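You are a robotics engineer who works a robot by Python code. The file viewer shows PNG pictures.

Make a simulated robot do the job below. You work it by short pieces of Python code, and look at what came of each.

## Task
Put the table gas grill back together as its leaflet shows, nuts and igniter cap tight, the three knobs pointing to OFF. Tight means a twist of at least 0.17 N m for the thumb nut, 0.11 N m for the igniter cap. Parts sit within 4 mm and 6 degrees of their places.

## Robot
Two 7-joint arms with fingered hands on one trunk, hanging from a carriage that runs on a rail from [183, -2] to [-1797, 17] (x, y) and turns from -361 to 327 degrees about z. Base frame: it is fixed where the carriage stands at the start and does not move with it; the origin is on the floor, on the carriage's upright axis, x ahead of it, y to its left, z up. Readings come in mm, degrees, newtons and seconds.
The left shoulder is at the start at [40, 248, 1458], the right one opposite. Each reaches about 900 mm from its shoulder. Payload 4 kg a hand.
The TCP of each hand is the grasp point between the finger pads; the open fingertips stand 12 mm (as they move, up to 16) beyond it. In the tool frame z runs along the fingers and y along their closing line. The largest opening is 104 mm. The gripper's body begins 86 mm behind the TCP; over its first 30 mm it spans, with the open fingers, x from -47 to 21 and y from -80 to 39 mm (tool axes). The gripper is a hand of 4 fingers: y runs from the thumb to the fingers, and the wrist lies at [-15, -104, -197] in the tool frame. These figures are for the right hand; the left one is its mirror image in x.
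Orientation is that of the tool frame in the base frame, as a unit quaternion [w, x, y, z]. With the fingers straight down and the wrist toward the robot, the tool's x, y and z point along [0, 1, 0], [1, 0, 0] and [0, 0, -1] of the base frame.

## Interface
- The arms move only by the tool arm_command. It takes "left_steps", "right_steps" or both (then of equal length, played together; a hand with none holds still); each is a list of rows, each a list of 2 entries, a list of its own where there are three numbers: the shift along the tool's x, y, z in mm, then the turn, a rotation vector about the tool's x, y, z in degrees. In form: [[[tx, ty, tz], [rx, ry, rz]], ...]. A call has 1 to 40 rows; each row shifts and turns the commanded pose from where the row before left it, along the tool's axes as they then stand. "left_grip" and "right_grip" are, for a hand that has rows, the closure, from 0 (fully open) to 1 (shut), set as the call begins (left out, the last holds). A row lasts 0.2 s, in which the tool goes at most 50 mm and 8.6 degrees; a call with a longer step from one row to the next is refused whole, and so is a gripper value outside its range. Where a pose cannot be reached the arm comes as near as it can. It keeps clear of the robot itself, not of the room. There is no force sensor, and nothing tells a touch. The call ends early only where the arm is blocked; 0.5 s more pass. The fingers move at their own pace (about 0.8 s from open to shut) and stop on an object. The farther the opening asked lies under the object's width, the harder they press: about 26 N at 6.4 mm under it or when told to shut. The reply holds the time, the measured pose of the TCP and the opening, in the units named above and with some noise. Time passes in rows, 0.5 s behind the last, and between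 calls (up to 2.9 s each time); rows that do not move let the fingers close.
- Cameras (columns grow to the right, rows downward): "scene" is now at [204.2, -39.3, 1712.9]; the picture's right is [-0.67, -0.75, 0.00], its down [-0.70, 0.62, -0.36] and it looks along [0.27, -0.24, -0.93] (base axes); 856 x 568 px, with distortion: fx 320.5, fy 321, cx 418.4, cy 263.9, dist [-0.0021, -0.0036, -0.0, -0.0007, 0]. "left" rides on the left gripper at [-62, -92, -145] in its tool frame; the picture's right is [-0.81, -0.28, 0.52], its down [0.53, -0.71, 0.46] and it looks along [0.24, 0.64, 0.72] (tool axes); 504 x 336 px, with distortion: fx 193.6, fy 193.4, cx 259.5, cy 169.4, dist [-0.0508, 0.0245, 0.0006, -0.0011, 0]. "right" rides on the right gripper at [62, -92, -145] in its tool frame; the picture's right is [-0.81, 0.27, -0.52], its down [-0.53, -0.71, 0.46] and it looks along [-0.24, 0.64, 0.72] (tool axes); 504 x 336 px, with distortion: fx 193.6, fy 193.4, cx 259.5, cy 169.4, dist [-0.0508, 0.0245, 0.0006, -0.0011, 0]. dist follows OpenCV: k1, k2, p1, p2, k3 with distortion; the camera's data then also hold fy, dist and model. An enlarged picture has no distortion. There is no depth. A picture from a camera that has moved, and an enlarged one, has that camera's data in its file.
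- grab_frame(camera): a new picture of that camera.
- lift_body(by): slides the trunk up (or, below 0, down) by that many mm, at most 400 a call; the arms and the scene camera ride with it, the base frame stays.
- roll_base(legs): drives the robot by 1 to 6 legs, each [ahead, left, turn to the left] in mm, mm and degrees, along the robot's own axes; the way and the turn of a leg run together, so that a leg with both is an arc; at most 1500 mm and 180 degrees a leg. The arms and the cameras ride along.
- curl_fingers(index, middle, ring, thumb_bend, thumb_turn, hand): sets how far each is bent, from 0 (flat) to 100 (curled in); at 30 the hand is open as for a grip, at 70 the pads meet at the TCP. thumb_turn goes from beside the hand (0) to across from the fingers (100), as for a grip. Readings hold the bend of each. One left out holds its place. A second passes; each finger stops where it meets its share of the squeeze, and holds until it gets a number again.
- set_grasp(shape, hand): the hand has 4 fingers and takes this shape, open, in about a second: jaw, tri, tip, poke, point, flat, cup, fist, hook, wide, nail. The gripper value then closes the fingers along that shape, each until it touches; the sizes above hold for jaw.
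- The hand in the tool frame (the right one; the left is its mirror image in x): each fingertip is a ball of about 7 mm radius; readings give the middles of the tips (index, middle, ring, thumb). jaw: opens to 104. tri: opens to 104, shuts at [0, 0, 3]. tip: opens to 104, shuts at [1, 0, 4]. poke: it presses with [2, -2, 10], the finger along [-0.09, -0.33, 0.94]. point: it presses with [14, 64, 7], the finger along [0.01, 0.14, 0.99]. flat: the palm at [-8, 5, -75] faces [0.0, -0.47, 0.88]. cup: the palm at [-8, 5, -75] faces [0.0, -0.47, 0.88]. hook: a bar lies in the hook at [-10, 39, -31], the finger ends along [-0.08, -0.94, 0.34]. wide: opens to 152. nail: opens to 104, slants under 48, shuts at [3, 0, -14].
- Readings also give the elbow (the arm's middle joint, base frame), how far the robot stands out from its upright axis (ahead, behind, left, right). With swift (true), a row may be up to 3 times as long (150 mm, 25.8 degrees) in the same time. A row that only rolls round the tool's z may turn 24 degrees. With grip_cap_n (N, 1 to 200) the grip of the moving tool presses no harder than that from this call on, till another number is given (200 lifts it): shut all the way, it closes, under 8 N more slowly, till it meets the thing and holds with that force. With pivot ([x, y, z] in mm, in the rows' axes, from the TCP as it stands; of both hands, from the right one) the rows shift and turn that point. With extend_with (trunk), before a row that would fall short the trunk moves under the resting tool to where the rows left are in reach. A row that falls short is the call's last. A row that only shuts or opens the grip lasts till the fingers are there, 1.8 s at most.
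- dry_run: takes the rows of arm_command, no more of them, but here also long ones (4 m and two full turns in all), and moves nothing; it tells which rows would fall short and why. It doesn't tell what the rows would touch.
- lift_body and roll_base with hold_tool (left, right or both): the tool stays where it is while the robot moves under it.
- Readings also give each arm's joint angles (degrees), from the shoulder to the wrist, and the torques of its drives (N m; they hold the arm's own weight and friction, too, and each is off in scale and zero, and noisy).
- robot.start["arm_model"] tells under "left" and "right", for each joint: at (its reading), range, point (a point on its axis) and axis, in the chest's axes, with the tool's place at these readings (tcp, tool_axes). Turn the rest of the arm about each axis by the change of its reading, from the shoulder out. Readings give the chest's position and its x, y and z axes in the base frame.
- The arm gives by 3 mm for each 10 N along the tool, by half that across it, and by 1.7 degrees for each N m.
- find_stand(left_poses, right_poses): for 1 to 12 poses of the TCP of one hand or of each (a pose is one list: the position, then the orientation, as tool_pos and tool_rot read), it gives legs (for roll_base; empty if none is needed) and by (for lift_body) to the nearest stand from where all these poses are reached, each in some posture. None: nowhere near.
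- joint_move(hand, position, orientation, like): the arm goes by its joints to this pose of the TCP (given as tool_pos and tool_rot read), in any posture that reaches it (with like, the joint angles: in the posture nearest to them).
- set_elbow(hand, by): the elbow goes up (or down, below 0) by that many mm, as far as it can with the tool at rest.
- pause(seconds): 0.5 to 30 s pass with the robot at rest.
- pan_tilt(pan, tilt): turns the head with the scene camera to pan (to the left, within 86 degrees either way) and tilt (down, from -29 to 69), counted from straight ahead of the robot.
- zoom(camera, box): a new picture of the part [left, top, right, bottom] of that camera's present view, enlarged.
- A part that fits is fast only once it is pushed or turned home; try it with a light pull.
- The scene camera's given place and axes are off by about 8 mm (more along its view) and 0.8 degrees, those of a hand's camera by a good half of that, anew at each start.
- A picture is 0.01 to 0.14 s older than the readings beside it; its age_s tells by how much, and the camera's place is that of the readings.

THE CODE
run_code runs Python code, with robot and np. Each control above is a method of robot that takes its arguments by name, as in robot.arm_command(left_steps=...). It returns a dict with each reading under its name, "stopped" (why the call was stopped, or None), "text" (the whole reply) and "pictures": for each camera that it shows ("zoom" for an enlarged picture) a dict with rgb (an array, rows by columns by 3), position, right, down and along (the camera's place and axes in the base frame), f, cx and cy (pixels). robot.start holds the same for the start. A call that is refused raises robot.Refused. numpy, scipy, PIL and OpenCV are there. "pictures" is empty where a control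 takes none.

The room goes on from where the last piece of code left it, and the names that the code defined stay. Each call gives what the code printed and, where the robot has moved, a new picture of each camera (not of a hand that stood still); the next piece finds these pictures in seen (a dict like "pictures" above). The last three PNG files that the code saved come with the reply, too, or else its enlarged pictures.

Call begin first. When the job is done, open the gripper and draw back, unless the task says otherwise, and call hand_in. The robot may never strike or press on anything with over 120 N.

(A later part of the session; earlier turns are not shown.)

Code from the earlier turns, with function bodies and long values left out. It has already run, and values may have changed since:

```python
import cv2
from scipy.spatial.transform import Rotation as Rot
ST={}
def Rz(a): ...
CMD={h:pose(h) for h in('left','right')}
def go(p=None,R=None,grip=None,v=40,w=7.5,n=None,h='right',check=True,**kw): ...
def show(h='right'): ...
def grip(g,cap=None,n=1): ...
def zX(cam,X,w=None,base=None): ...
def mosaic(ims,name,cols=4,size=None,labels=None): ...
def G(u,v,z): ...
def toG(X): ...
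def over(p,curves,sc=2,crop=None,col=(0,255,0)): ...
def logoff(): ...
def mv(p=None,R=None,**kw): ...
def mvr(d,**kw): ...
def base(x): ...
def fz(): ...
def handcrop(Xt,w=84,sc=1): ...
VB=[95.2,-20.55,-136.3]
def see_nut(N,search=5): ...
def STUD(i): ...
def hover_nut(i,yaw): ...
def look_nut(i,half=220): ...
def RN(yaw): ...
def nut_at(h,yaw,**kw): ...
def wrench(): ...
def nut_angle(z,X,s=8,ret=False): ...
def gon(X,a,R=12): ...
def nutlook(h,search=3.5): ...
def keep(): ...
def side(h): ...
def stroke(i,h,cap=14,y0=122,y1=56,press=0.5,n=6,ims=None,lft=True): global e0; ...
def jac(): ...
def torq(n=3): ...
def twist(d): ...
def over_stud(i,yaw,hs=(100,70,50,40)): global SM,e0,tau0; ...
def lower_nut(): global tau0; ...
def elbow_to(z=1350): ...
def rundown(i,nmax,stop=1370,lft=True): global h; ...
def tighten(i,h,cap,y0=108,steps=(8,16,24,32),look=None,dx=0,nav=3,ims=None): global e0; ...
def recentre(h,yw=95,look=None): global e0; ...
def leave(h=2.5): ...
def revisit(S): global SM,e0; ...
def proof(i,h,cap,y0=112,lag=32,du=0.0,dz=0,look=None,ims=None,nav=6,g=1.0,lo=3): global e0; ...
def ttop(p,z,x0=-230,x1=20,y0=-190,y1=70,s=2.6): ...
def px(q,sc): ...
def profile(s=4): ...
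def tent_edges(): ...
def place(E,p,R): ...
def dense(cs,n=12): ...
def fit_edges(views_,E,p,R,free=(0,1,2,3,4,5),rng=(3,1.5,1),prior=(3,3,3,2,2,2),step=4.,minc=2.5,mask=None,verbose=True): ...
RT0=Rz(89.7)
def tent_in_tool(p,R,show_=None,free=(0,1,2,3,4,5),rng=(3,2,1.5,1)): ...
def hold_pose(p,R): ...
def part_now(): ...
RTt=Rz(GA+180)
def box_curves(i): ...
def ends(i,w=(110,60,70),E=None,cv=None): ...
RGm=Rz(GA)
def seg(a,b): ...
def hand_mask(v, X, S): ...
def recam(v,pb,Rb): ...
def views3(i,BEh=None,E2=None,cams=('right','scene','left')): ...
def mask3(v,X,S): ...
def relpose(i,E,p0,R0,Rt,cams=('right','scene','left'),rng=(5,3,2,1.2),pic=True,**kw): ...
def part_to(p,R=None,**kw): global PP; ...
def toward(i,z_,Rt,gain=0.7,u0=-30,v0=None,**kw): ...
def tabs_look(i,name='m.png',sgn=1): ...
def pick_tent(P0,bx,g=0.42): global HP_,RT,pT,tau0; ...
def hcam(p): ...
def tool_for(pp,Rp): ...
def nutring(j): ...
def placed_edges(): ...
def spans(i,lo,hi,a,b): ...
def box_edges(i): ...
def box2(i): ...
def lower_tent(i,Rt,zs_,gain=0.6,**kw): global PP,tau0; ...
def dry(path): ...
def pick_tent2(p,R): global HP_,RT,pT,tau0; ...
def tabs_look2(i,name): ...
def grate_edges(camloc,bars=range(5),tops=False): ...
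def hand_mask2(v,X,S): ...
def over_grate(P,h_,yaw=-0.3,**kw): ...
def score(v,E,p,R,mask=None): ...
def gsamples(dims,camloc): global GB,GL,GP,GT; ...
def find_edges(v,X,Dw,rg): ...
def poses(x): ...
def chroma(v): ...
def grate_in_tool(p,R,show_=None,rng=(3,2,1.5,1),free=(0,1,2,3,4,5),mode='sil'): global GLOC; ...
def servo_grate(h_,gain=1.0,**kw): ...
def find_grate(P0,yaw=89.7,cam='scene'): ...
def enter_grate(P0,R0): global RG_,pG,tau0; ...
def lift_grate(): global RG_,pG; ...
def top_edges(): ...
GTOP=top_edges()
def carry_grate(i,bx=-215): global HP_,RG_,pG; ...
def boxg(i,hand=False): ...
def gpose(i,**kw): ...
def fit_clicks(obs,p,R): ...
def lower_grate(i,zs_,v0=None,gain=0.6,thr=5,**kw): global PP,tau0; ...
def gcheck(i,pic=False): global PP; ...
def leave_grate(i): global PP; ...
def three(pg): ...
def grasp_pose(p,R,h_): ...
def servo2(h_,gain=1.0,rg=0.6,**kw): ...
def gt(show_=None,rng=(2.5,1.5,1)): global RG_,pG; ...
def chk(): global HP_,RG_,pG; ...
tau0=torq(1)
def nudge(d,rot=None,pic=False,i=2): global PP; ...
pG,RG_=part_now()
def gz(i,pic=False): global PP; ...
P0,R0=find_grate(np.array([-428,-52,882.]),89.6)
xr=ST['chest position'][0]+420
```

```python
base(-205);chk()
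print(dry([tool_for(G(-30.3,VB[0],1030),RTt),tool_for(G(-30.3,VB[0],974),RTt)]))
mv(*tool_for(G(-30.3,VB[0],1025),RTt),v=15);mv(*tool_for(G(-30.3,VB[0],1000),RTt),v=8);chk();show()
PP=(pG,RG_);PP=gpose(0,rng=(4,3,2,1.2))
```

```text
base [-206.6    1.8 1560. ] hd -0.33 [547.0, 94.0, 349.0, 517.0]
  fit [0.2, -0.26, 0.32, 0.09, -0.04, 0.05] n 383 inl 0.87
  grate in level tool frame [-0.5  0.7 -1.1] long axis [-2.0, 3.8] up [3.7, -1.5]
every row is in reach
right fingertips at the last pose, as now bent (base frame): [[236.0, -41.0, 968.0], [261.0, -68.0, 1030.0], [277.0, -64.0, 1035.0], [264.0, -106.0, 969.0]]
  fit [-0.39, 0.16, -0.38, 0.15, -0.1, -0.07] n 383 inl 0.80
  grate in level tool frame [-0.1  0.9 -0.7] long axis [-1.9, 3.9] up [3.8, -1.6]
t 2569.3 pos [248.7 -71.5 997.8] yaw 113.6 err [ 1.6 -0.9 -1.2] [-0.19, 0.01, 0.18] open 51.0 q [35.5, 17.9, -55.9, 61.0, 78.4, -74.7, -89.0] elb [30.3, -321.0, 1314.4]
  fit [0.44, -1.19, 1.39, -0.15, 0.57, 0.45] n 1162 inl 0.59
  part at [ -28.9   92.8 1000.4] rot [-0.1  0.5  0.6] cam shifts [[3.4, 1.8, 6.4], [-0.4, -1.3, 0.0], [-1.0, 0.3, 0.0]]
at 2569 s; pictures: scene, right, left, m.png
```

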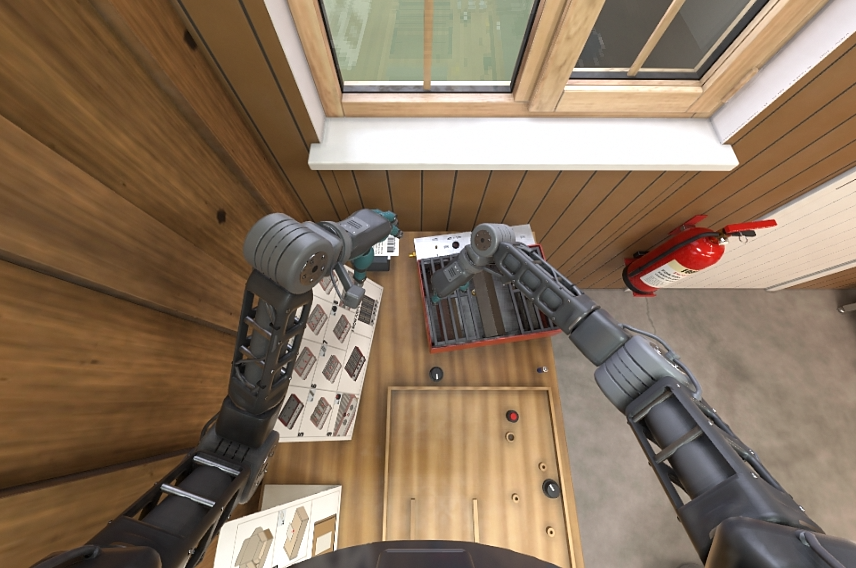

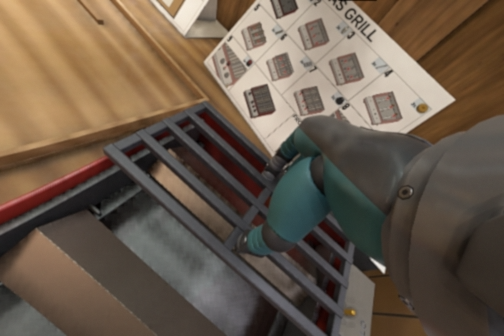

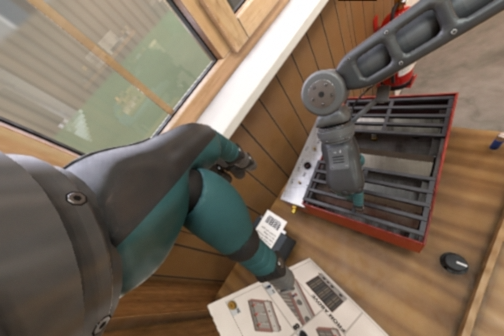

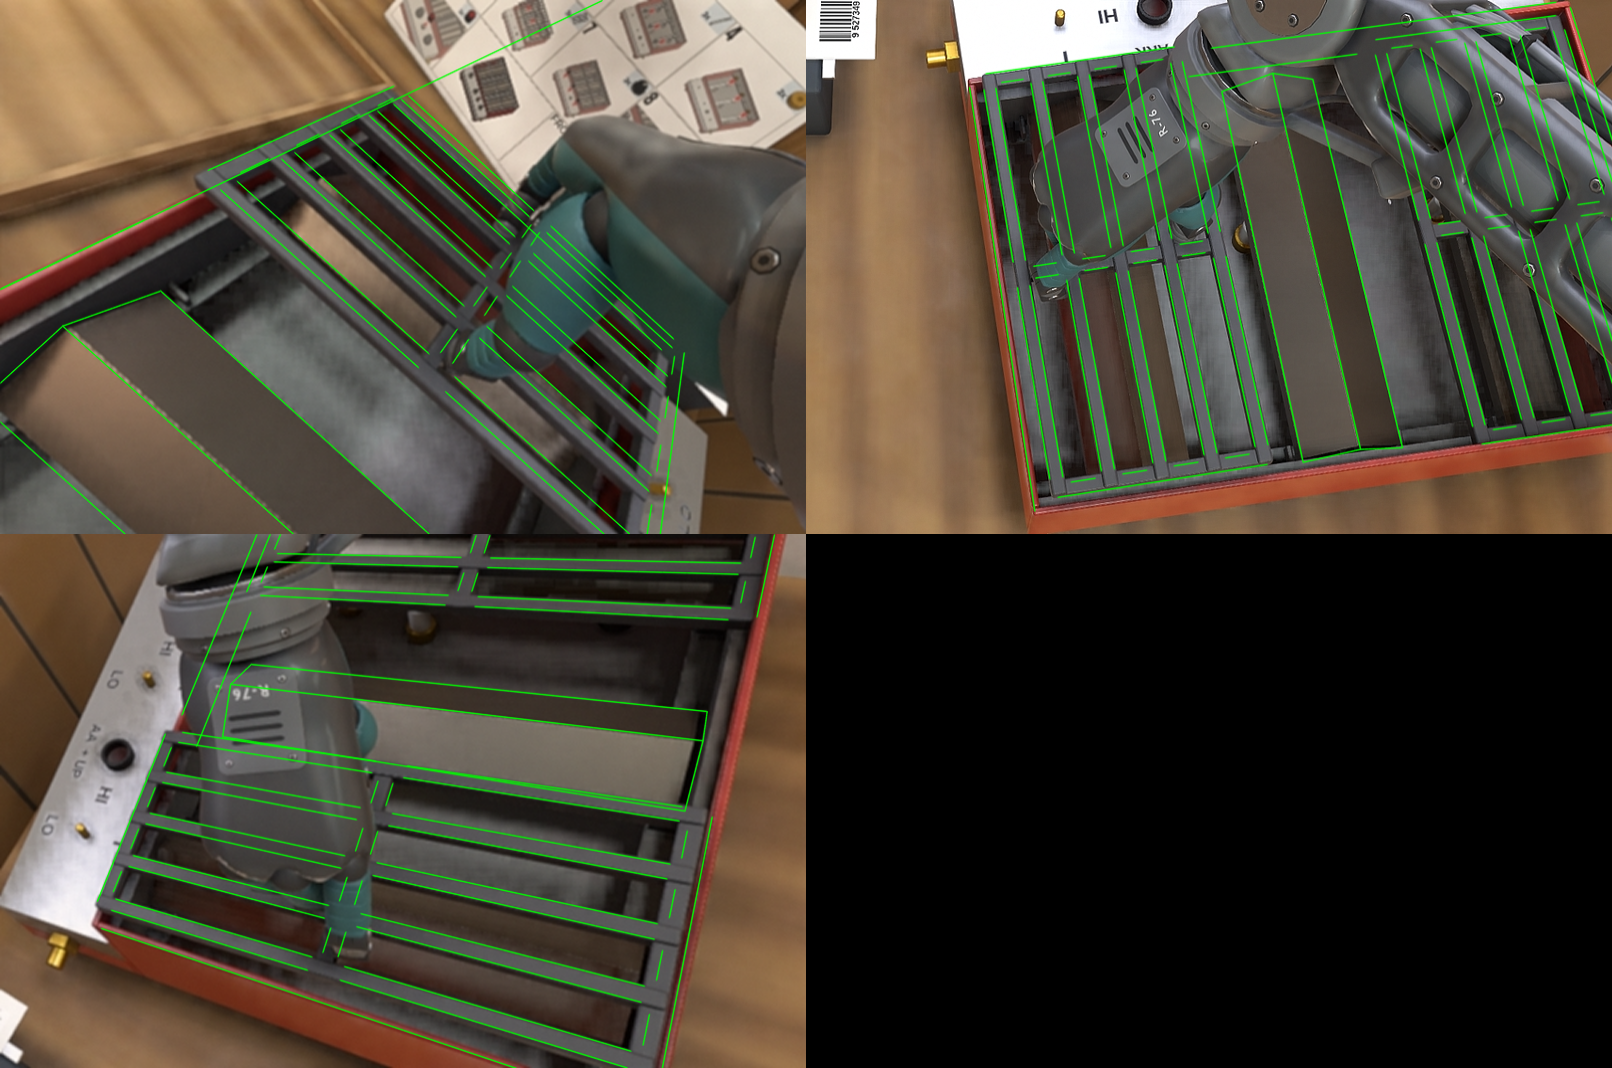

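```python
def lower2(i,zs_,v0,u0=-30.5,gain=0.7,thr=5,cams=('scene','left')):
    global PP,tau0
    for z_ in zs_:
        toward(i,z_,RTt,gain=gain,u0=u0,v0=v0,v=2.5);f=RGm.T@fz();print('z',z_,'force',f);PP=gpose(i,pic=z_==zs_[-1],rng=(2.5,1.5,1),cams=cams)
        if f[2]>thr or abs(toG(PP[0])[2]-z_)>3: gpose(i,rng=(1.5,1),cams=cams);return False
        if z_>989: tau0=torq(2)
    return True
PP=gpose(0,rng=(3,2,1.2),cams=('scene','left'),pic=False);tau0=torq(1)
print(lower2(0,[993,989.5],VB[0]-1.0))
def corners(i):
    s=VB[i]
    ims=[cv2.resize(zX('left',G(88,s,980),60)['rgb'],(806,534)),cv2.resize(zX('left',G(-148,s,975),75)['rgb'],(806,534)),cv2.resize(zX('scene',G(85,s,980),65)['rgb'],(806,534)),cv2.resize(zX('scene',G(-148,s,975),65)['rgb'],(806,534))]
    mosaic(ims,'c.png',2)
corners(0)
```

```text
fit [0.44, -0.74, -2.18, -1.43, -0.55, 0.06] n 966 inl 0.69
  part at [-28.5  92.  998.2] rot [-1.6  0.2  0.6] cam shifts [[-0.4, -1.2, 0.0], [-1.0, 0.3, 0.0]]
z 993 force [-0.2 -0.5  0.4]
  fit [1.68, 0.3, -0.97, -0.19, -0.13, -0.66] n 958 inl 0.81
  part at [-28.2  93.6 992. ] rot [-0.7 -0.  -0.5] cam shifts [[-0.5, -1.1, 0.0], [-1.0, 0.6, 0.0]]
z 989.5 force [ 0.3 -0.6  0.8]
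  fit [0.48, -0.48, 0.3, -0.12, 0.73, -0.51] n 959 inl 0.78
  part at [-29.4  93.5 989.8] rot [-0.2  0.7 -0.6] cam shifts [[-0.8, -1.1, 0.0], [-1.0, 0.6, 0.0]]
True
at 2572 s; pictures: scene, right, m.png, c.png
```

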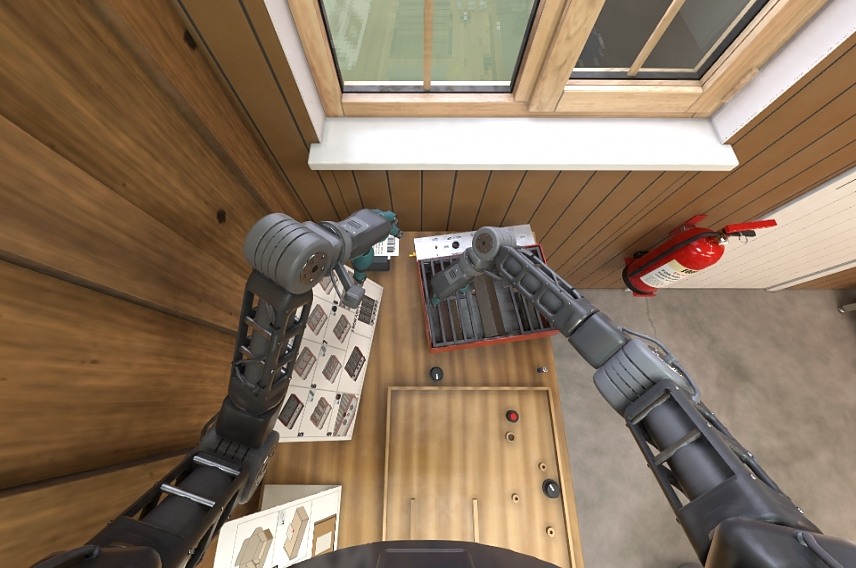

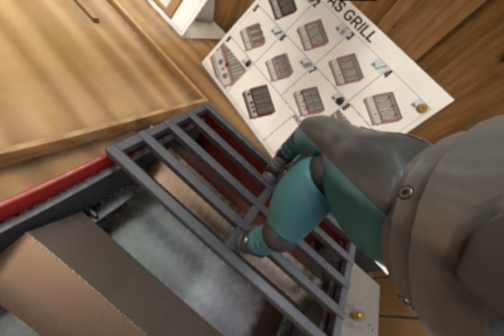

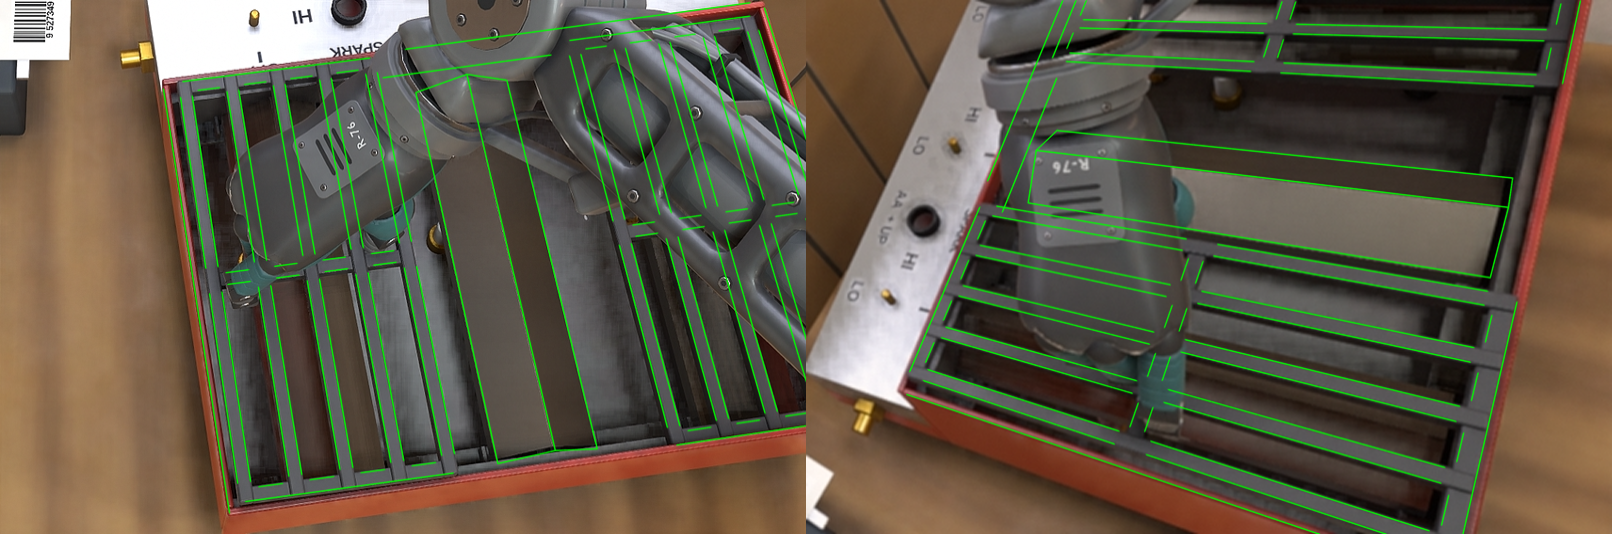

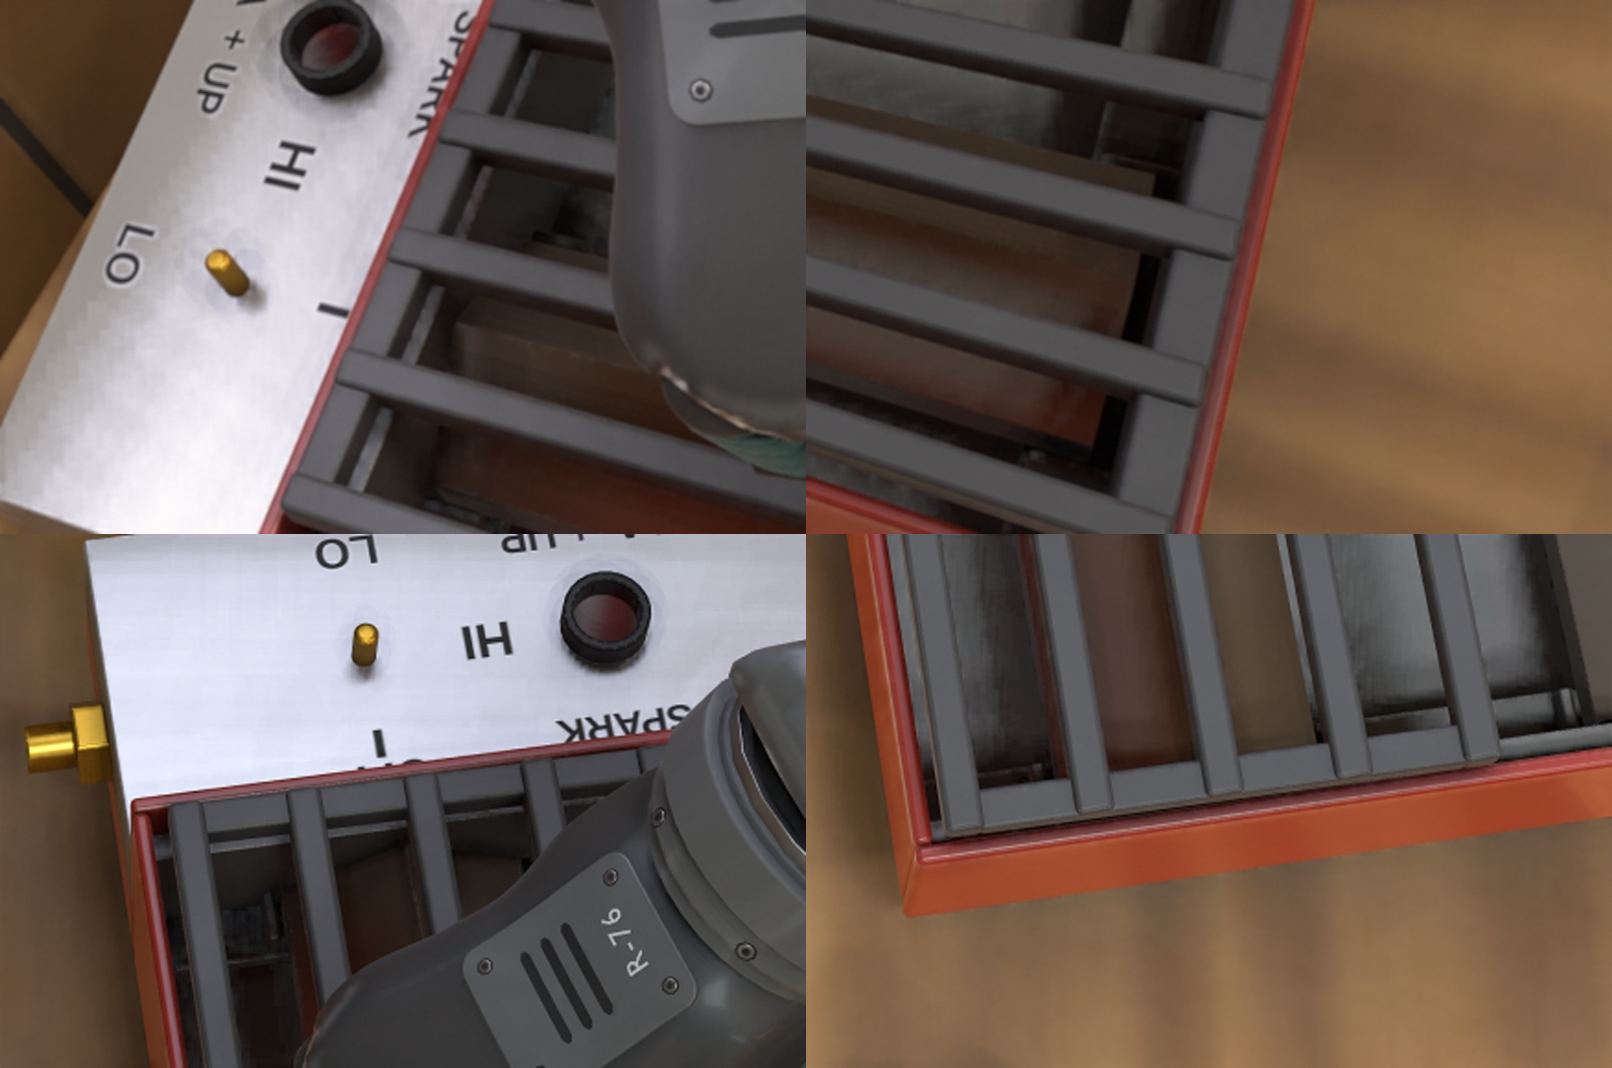

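```python
print(lower2(0,[986.5,984,981,978],VB[0]-0.5,u0=-30.2,gain=0.6,thr=4));corners(0)
```

```text
z 986.5 force [-1.5 -0.   3.5]
  fit [-1.1, 1.07, 4.78, 2.02, -0.37, 0.86] n 712 inl 0.50
  part at [-30.8  95.4 991.3] rot [ 1.9 -0.3  0.6] cam shifts [[-0.9, -1.1, 0.0], [-0.6, 0.4, 0.0]]
  fit [-0.33, 0.37, 1.73, 0.68, 0.28, 0.04] n 697 inl 0.51
  part at [-31.1  95.8 993. ] rot [ 2.6 -0.2  0.6] cam shifts [[-1.0, -1.1, 0.0], [-0.2, 0.5, 0.0]]
False
at 2573 s; pictures: scene, right, m.png, c.png
```

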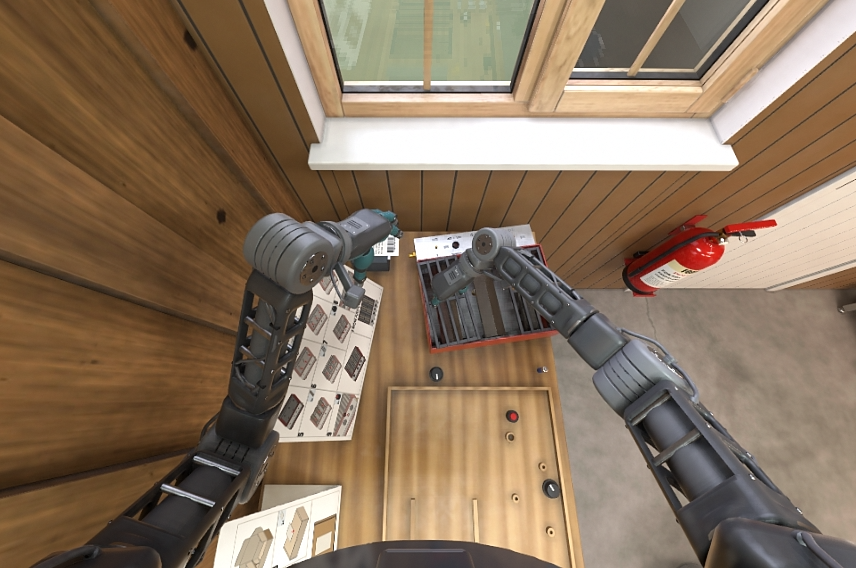

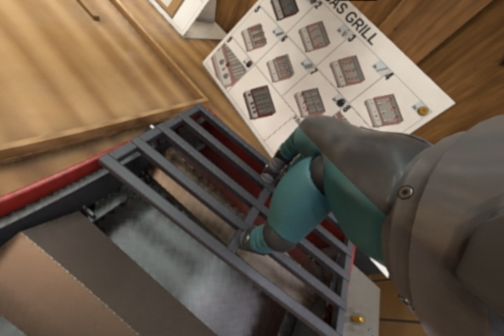

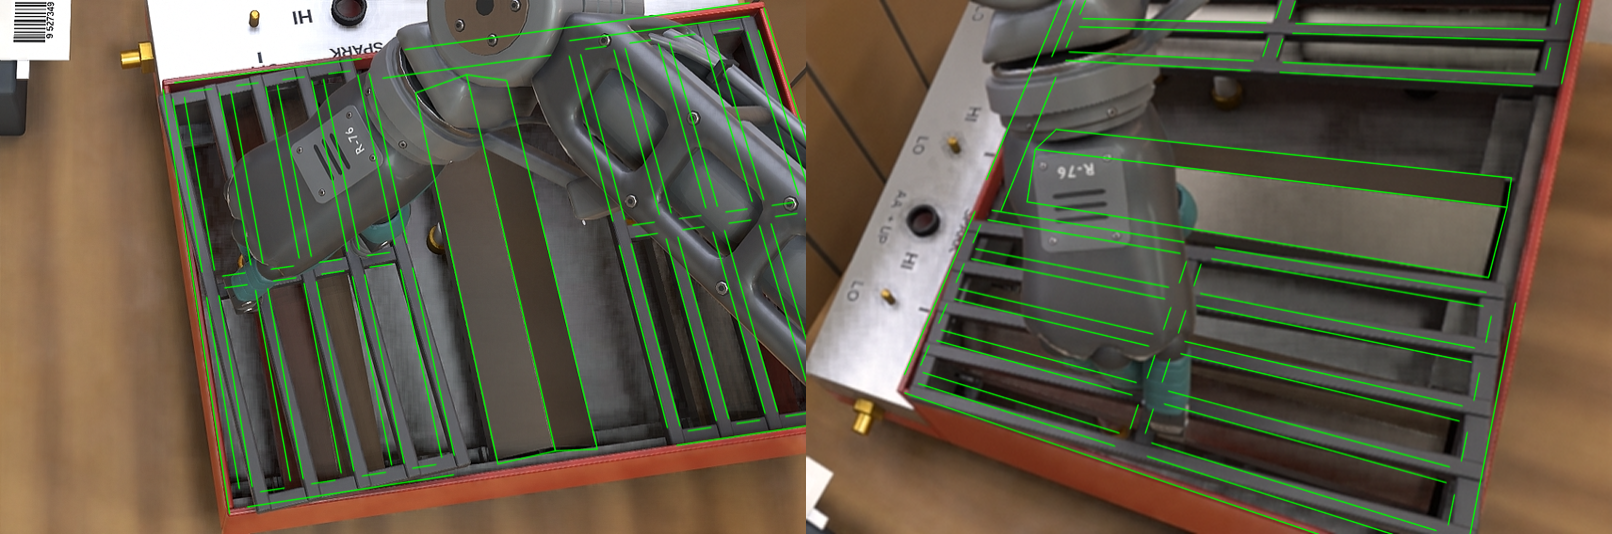

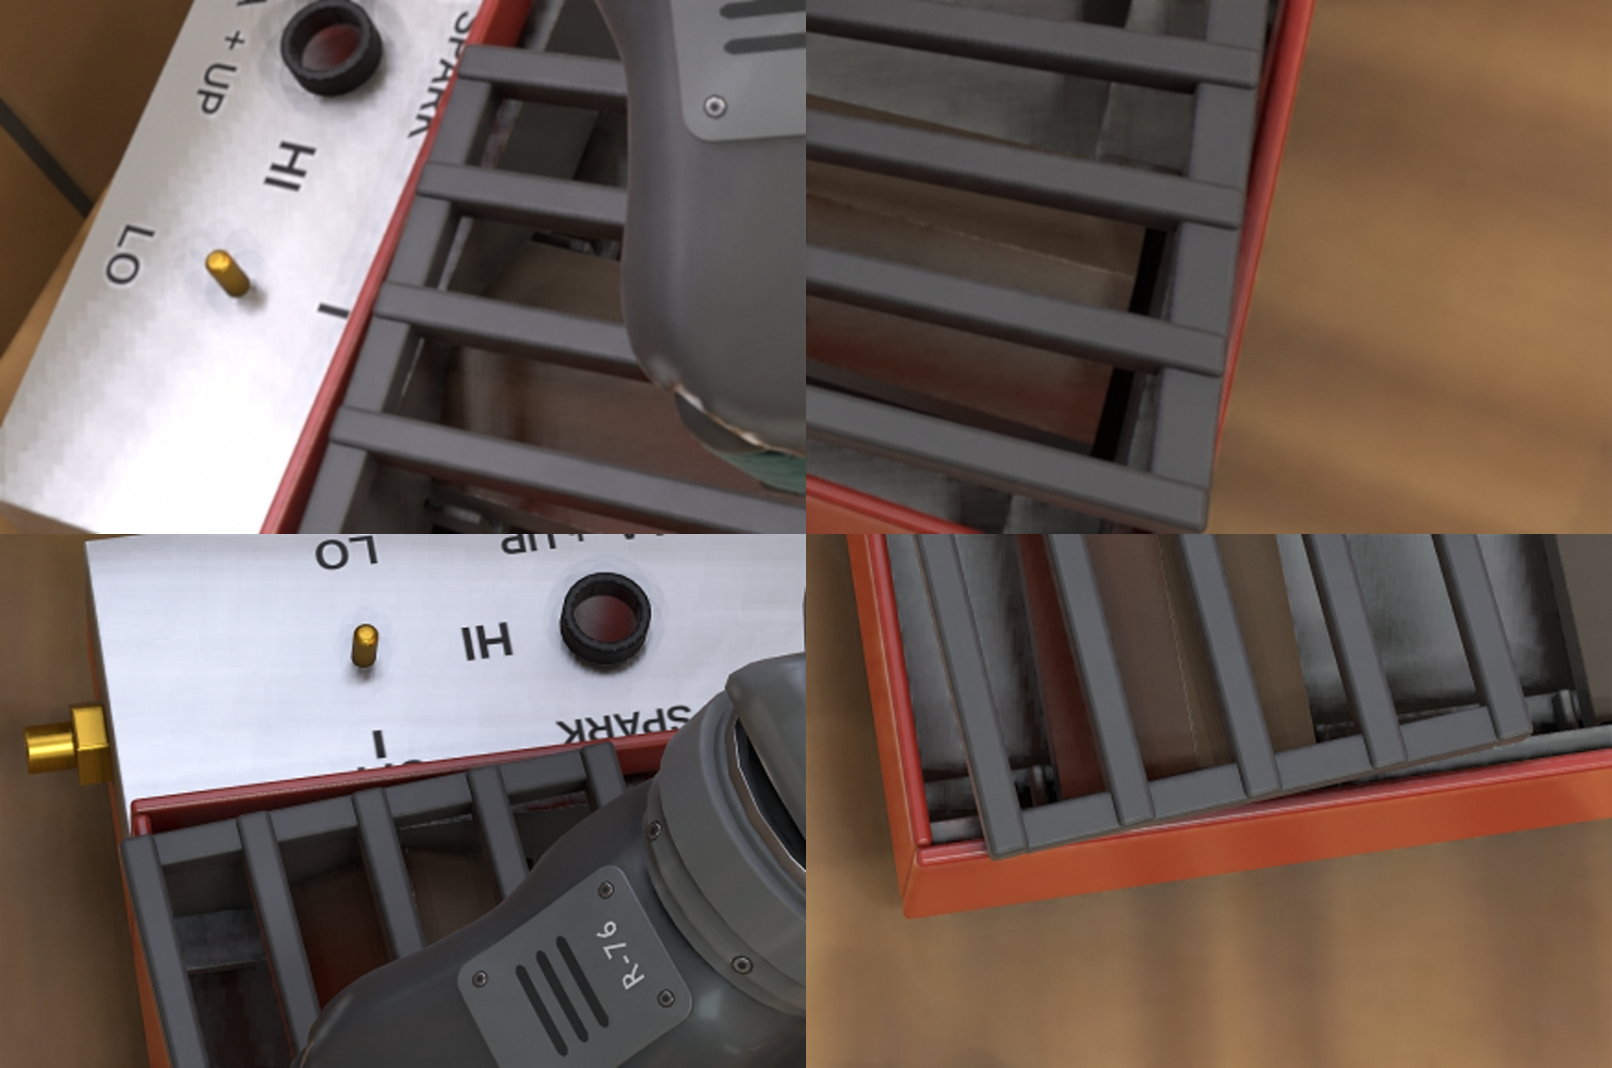

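```python
print(ST['right_opening'],ST['right_fingertips'],RGm.T@fz());show()
best=[]
vs_=views3(0,cams=('scene','left'),BEh=boxg(0,True),E2=boxg(0))
for yw in(3,4,5,6):
    p,R=fit_edges(vs_,GTOP,G(-30,94,987),Rz(yw)@RTt,prior=(9,9,9,3,3,3),rng=(3,2,1.2));best.append((sum(score(vv,GTOP,p,R) for vv in vs_),p,R))
PP=max(best,key=lambda b:b[0])[1:];PP=gpose(0,rng=(2,1.2),cams=('scene','left'))
pG,RG_=part_now();RG_=Rz(5)@RG_;ims=[];gt(rng=(4,3,2,1));gt(ims);ims.append(handcrop([0,0,3],150,1.6));mosaic(ims,'h.png',2)
```

```text
43.5 [[-2.9, 29.8, 4.5], [-8.0, -1.9, -58.7], [-24.7, -5.0, -65.7], [-2.8, -35.3, 2.4]] [-1.5 -0.   3.5]
t 2572.8 pos [244.2 -69.4 989.2] yaw 113.6 err [ 0.9 -0.9  1.2] [-0.06, 0.08, -0.06] open 43.5 q [34.2, 17.6, -55.1, 59.9, 79.5, -73.4, -91.8] elb [26.0, -320.6, 1307.4]
  fit [-0.5, 0.73, -2.15, -0.34, -1.95, 1.46] n 985 inl 0.75
  fit [-0.51, 0.74, -2.14, -0.31, -1.94, 0.47] n 987 inl 0.75
  fit [-0.48, 0.74, -2.14, -0.28, -1.9, -0.53] n 989 inl 0.74
  fit [-0.54, 0.73, -2.09, -0.24, -1.86, -1.54] n 989 inl 0.75
  fit [-0.24, -0.02, -0.08, -0.03, 0.09, 0.02] n 994 inl 0.75
  part at [-30.6  94.8 984.8] rot [-0.6 -1.7  4.5] cam shifts [[-1.0, -1.1, 0.0], [-0.4, 0.5, 0.0]]
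  fit [0.93, 0.46, -1.15, -0.28, -0.74, -1.45] n 384 inl 0.77
  grate in level tool frame [-1.2  1.2  0.4] long axis [-5.5, 4.5] up [4.4, -1.2]
  fit [-0.02, -0.0, -0.01, 0.0, -0.0, -0.0] n 383 inl 0.79
  grate in level tool frame [-1.1  1.2  0.4] long axis [-5.5, 4.5] up [4.4, -1.2]
at 2573 s; pictures: m.png, h.png
```

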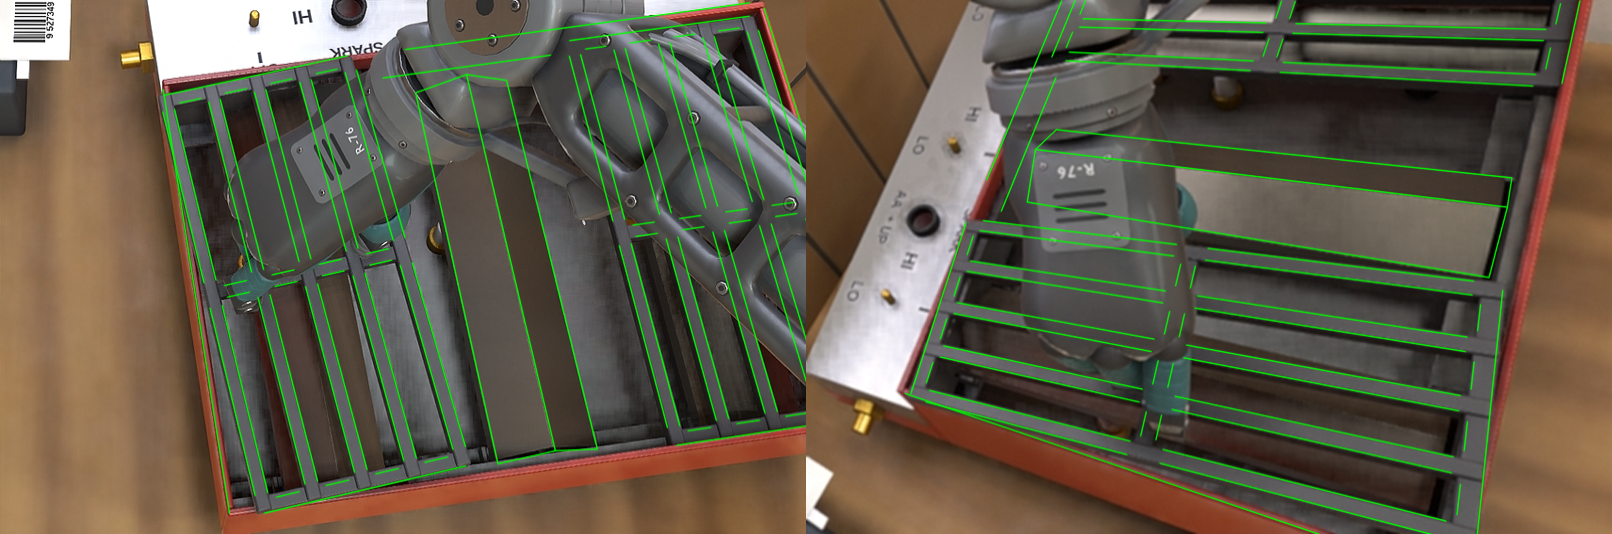

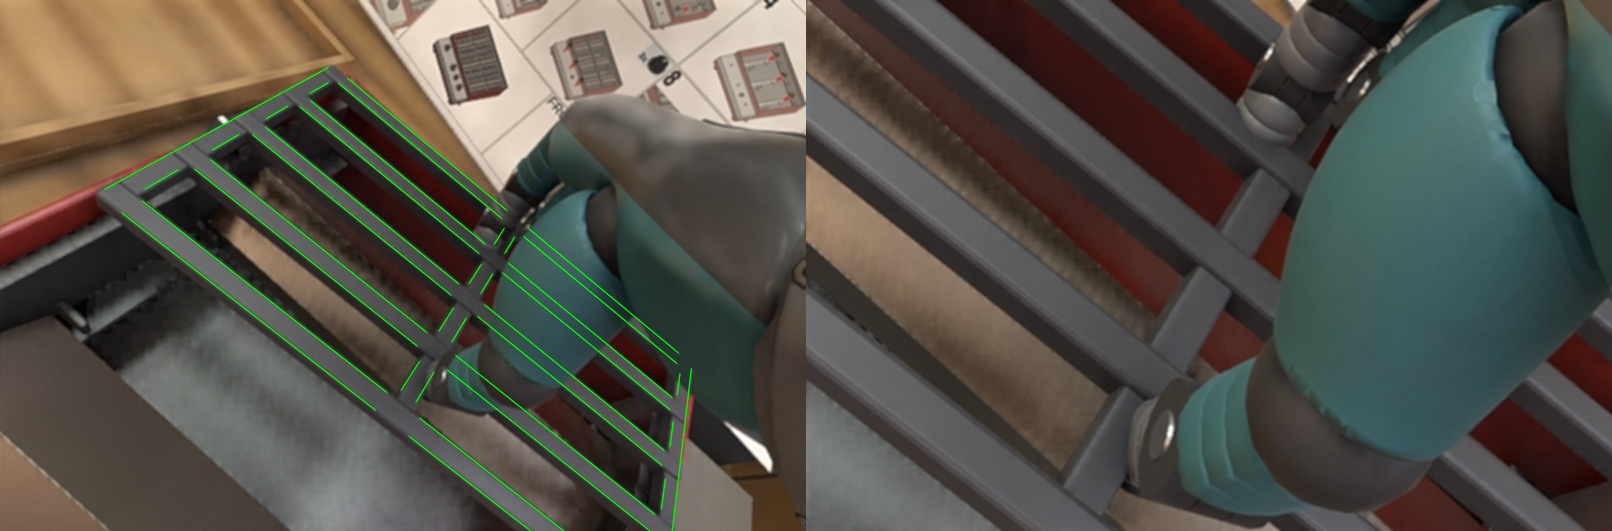

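```python
def nudge(d,rot=None,pic=False,i=0,cams=('scene','left')):
    global PP
    p0,R0=PP;R=R0 if rot is None else RGm@Rot.from_rotvec(np.radians(rot)).as_matrix()@RGm.T@R0
    pc,Rc=CMD['right'];D=R@R0.T;p=p0+RGm@np.array(d,float);go(p+D@(pc-p0),D@Rc,v=2,w=1.2);logoff();print('force',RGm.T@fz(),'open',ST['right_opening'])
    vs_=views3(i,cams=cams,BEh=boxg(i,True),E2=boxg(i));best=[]
    for a,b in((p,R),(p0,R0),(G(*toG(p)[:2],987.5),Rz(np.degrees(np.arctan2(R[1,0],R[0,0])))),(p-[0,0,4],R)):
        q=fit_edges(vs_,GTOP,a,b,prior=(9,9,9,2,2,2),rng=(3,2,1.2),verbose=False,mask=mask3);best.append((sum(score(vv,GTOP,*q) for vv in vs_),)+q)
    PP=max(best,key=lambda b:b[0])[1:];print('  grate',toG(PP[0]),'rot',np.degrees(Rot.from_matrix(RGm.T@PP[1]@RTt.T@RGm).as_rotvec()))
    if pic: mosaic([cv2.resize(over(v,dense(place(GTOP,*PP)),1.6 if v['cam_']!='scene' else 0.942),(806,534)) for v in vs_],'m.png',2)
nudge([0.3,-0.4,0],rot=[0,0,-2.3]);nudge([0,0,0],rot=[0,0,-2.0],pic=True);corners(0)
```

```text
force [-0.4  0.   2.4] open 42.5
  grate [-29.   94.3 986.2] rot [0.5 0.1 1.8]
force [-0.8 -0.2  4. ] open 42.6
  grate [-28.9  94.1 986. ] rot [ 0.1 -0.4  1.7]
at 2574 s; pictures: scene, right, m.png, c.png
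```

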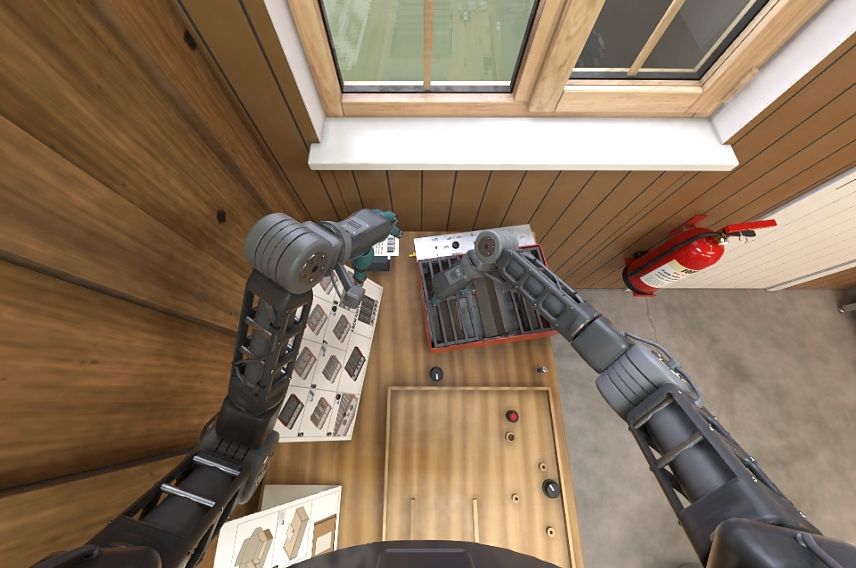

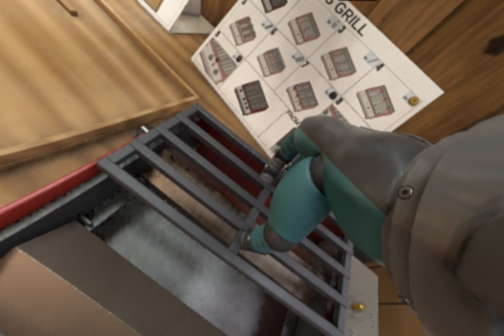

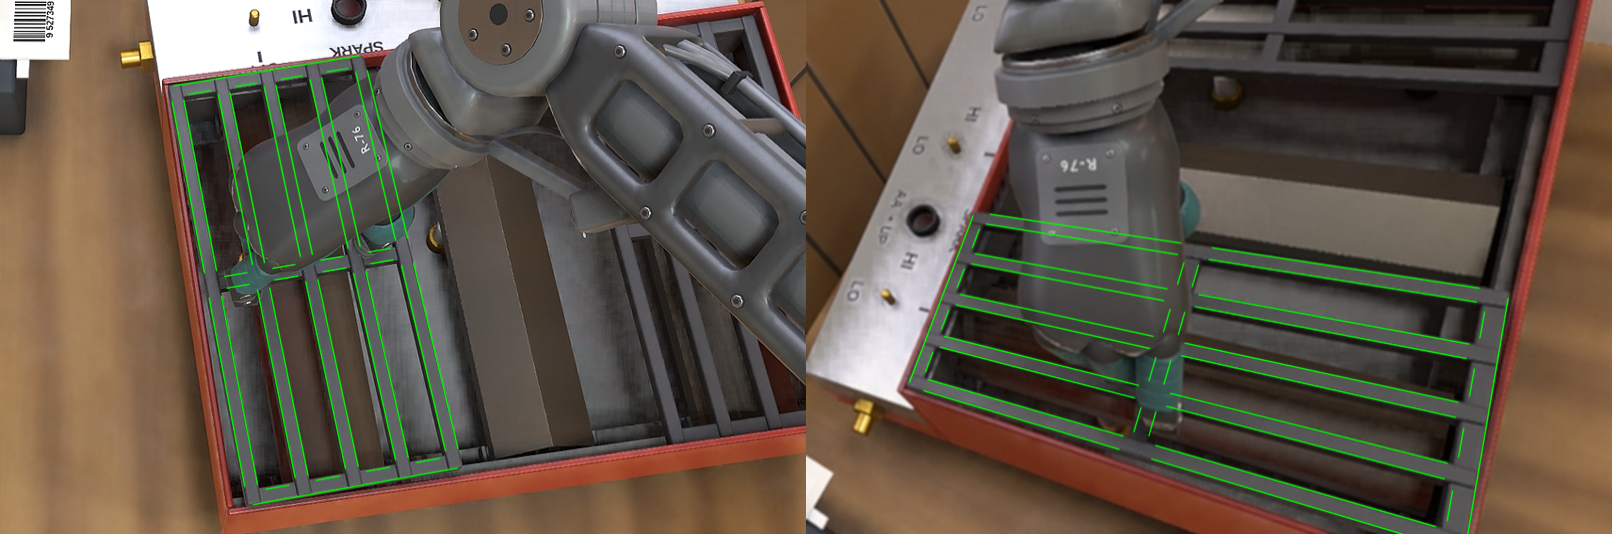

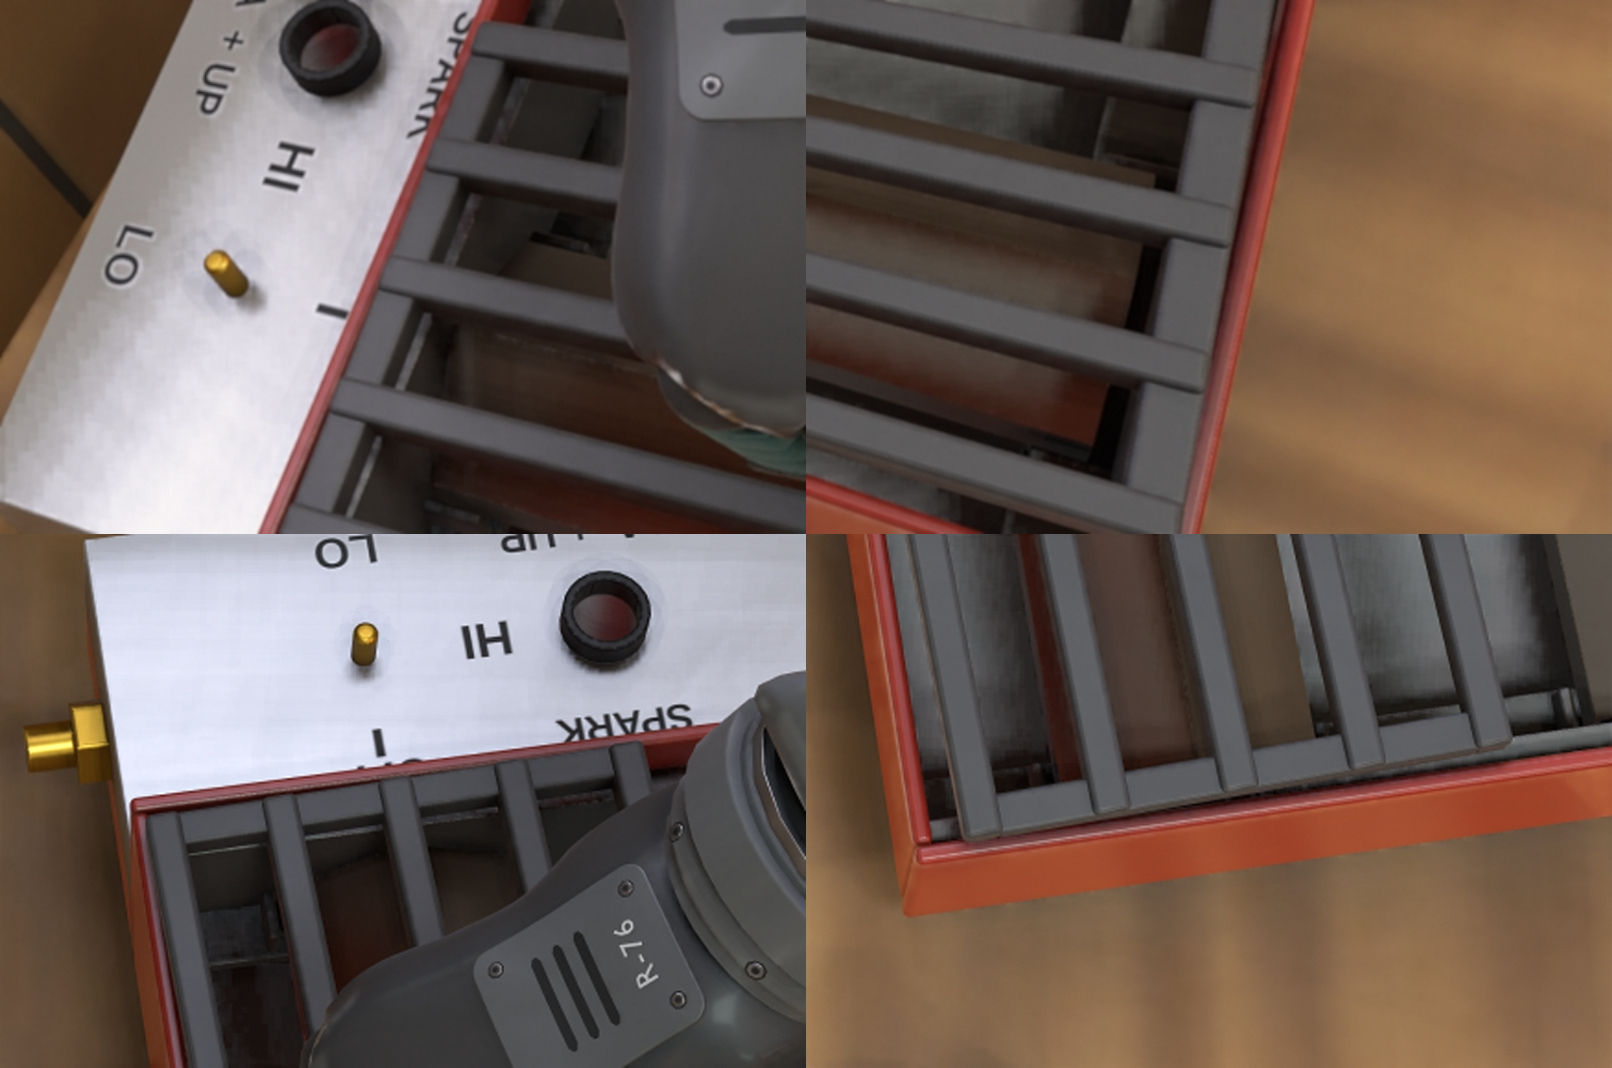

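```python
nudge([-0.6,0,0],rot=[0,0,-1.5],pic=True);corners(0)
```

```text
force [ 1.  -0.2  0.9] open 42.4
  grate [-28.8  94.2 985.2] rot [ 0.2 -0.4 -0.6]
at 2575 s; pictures: scene, m.png, c.png
```

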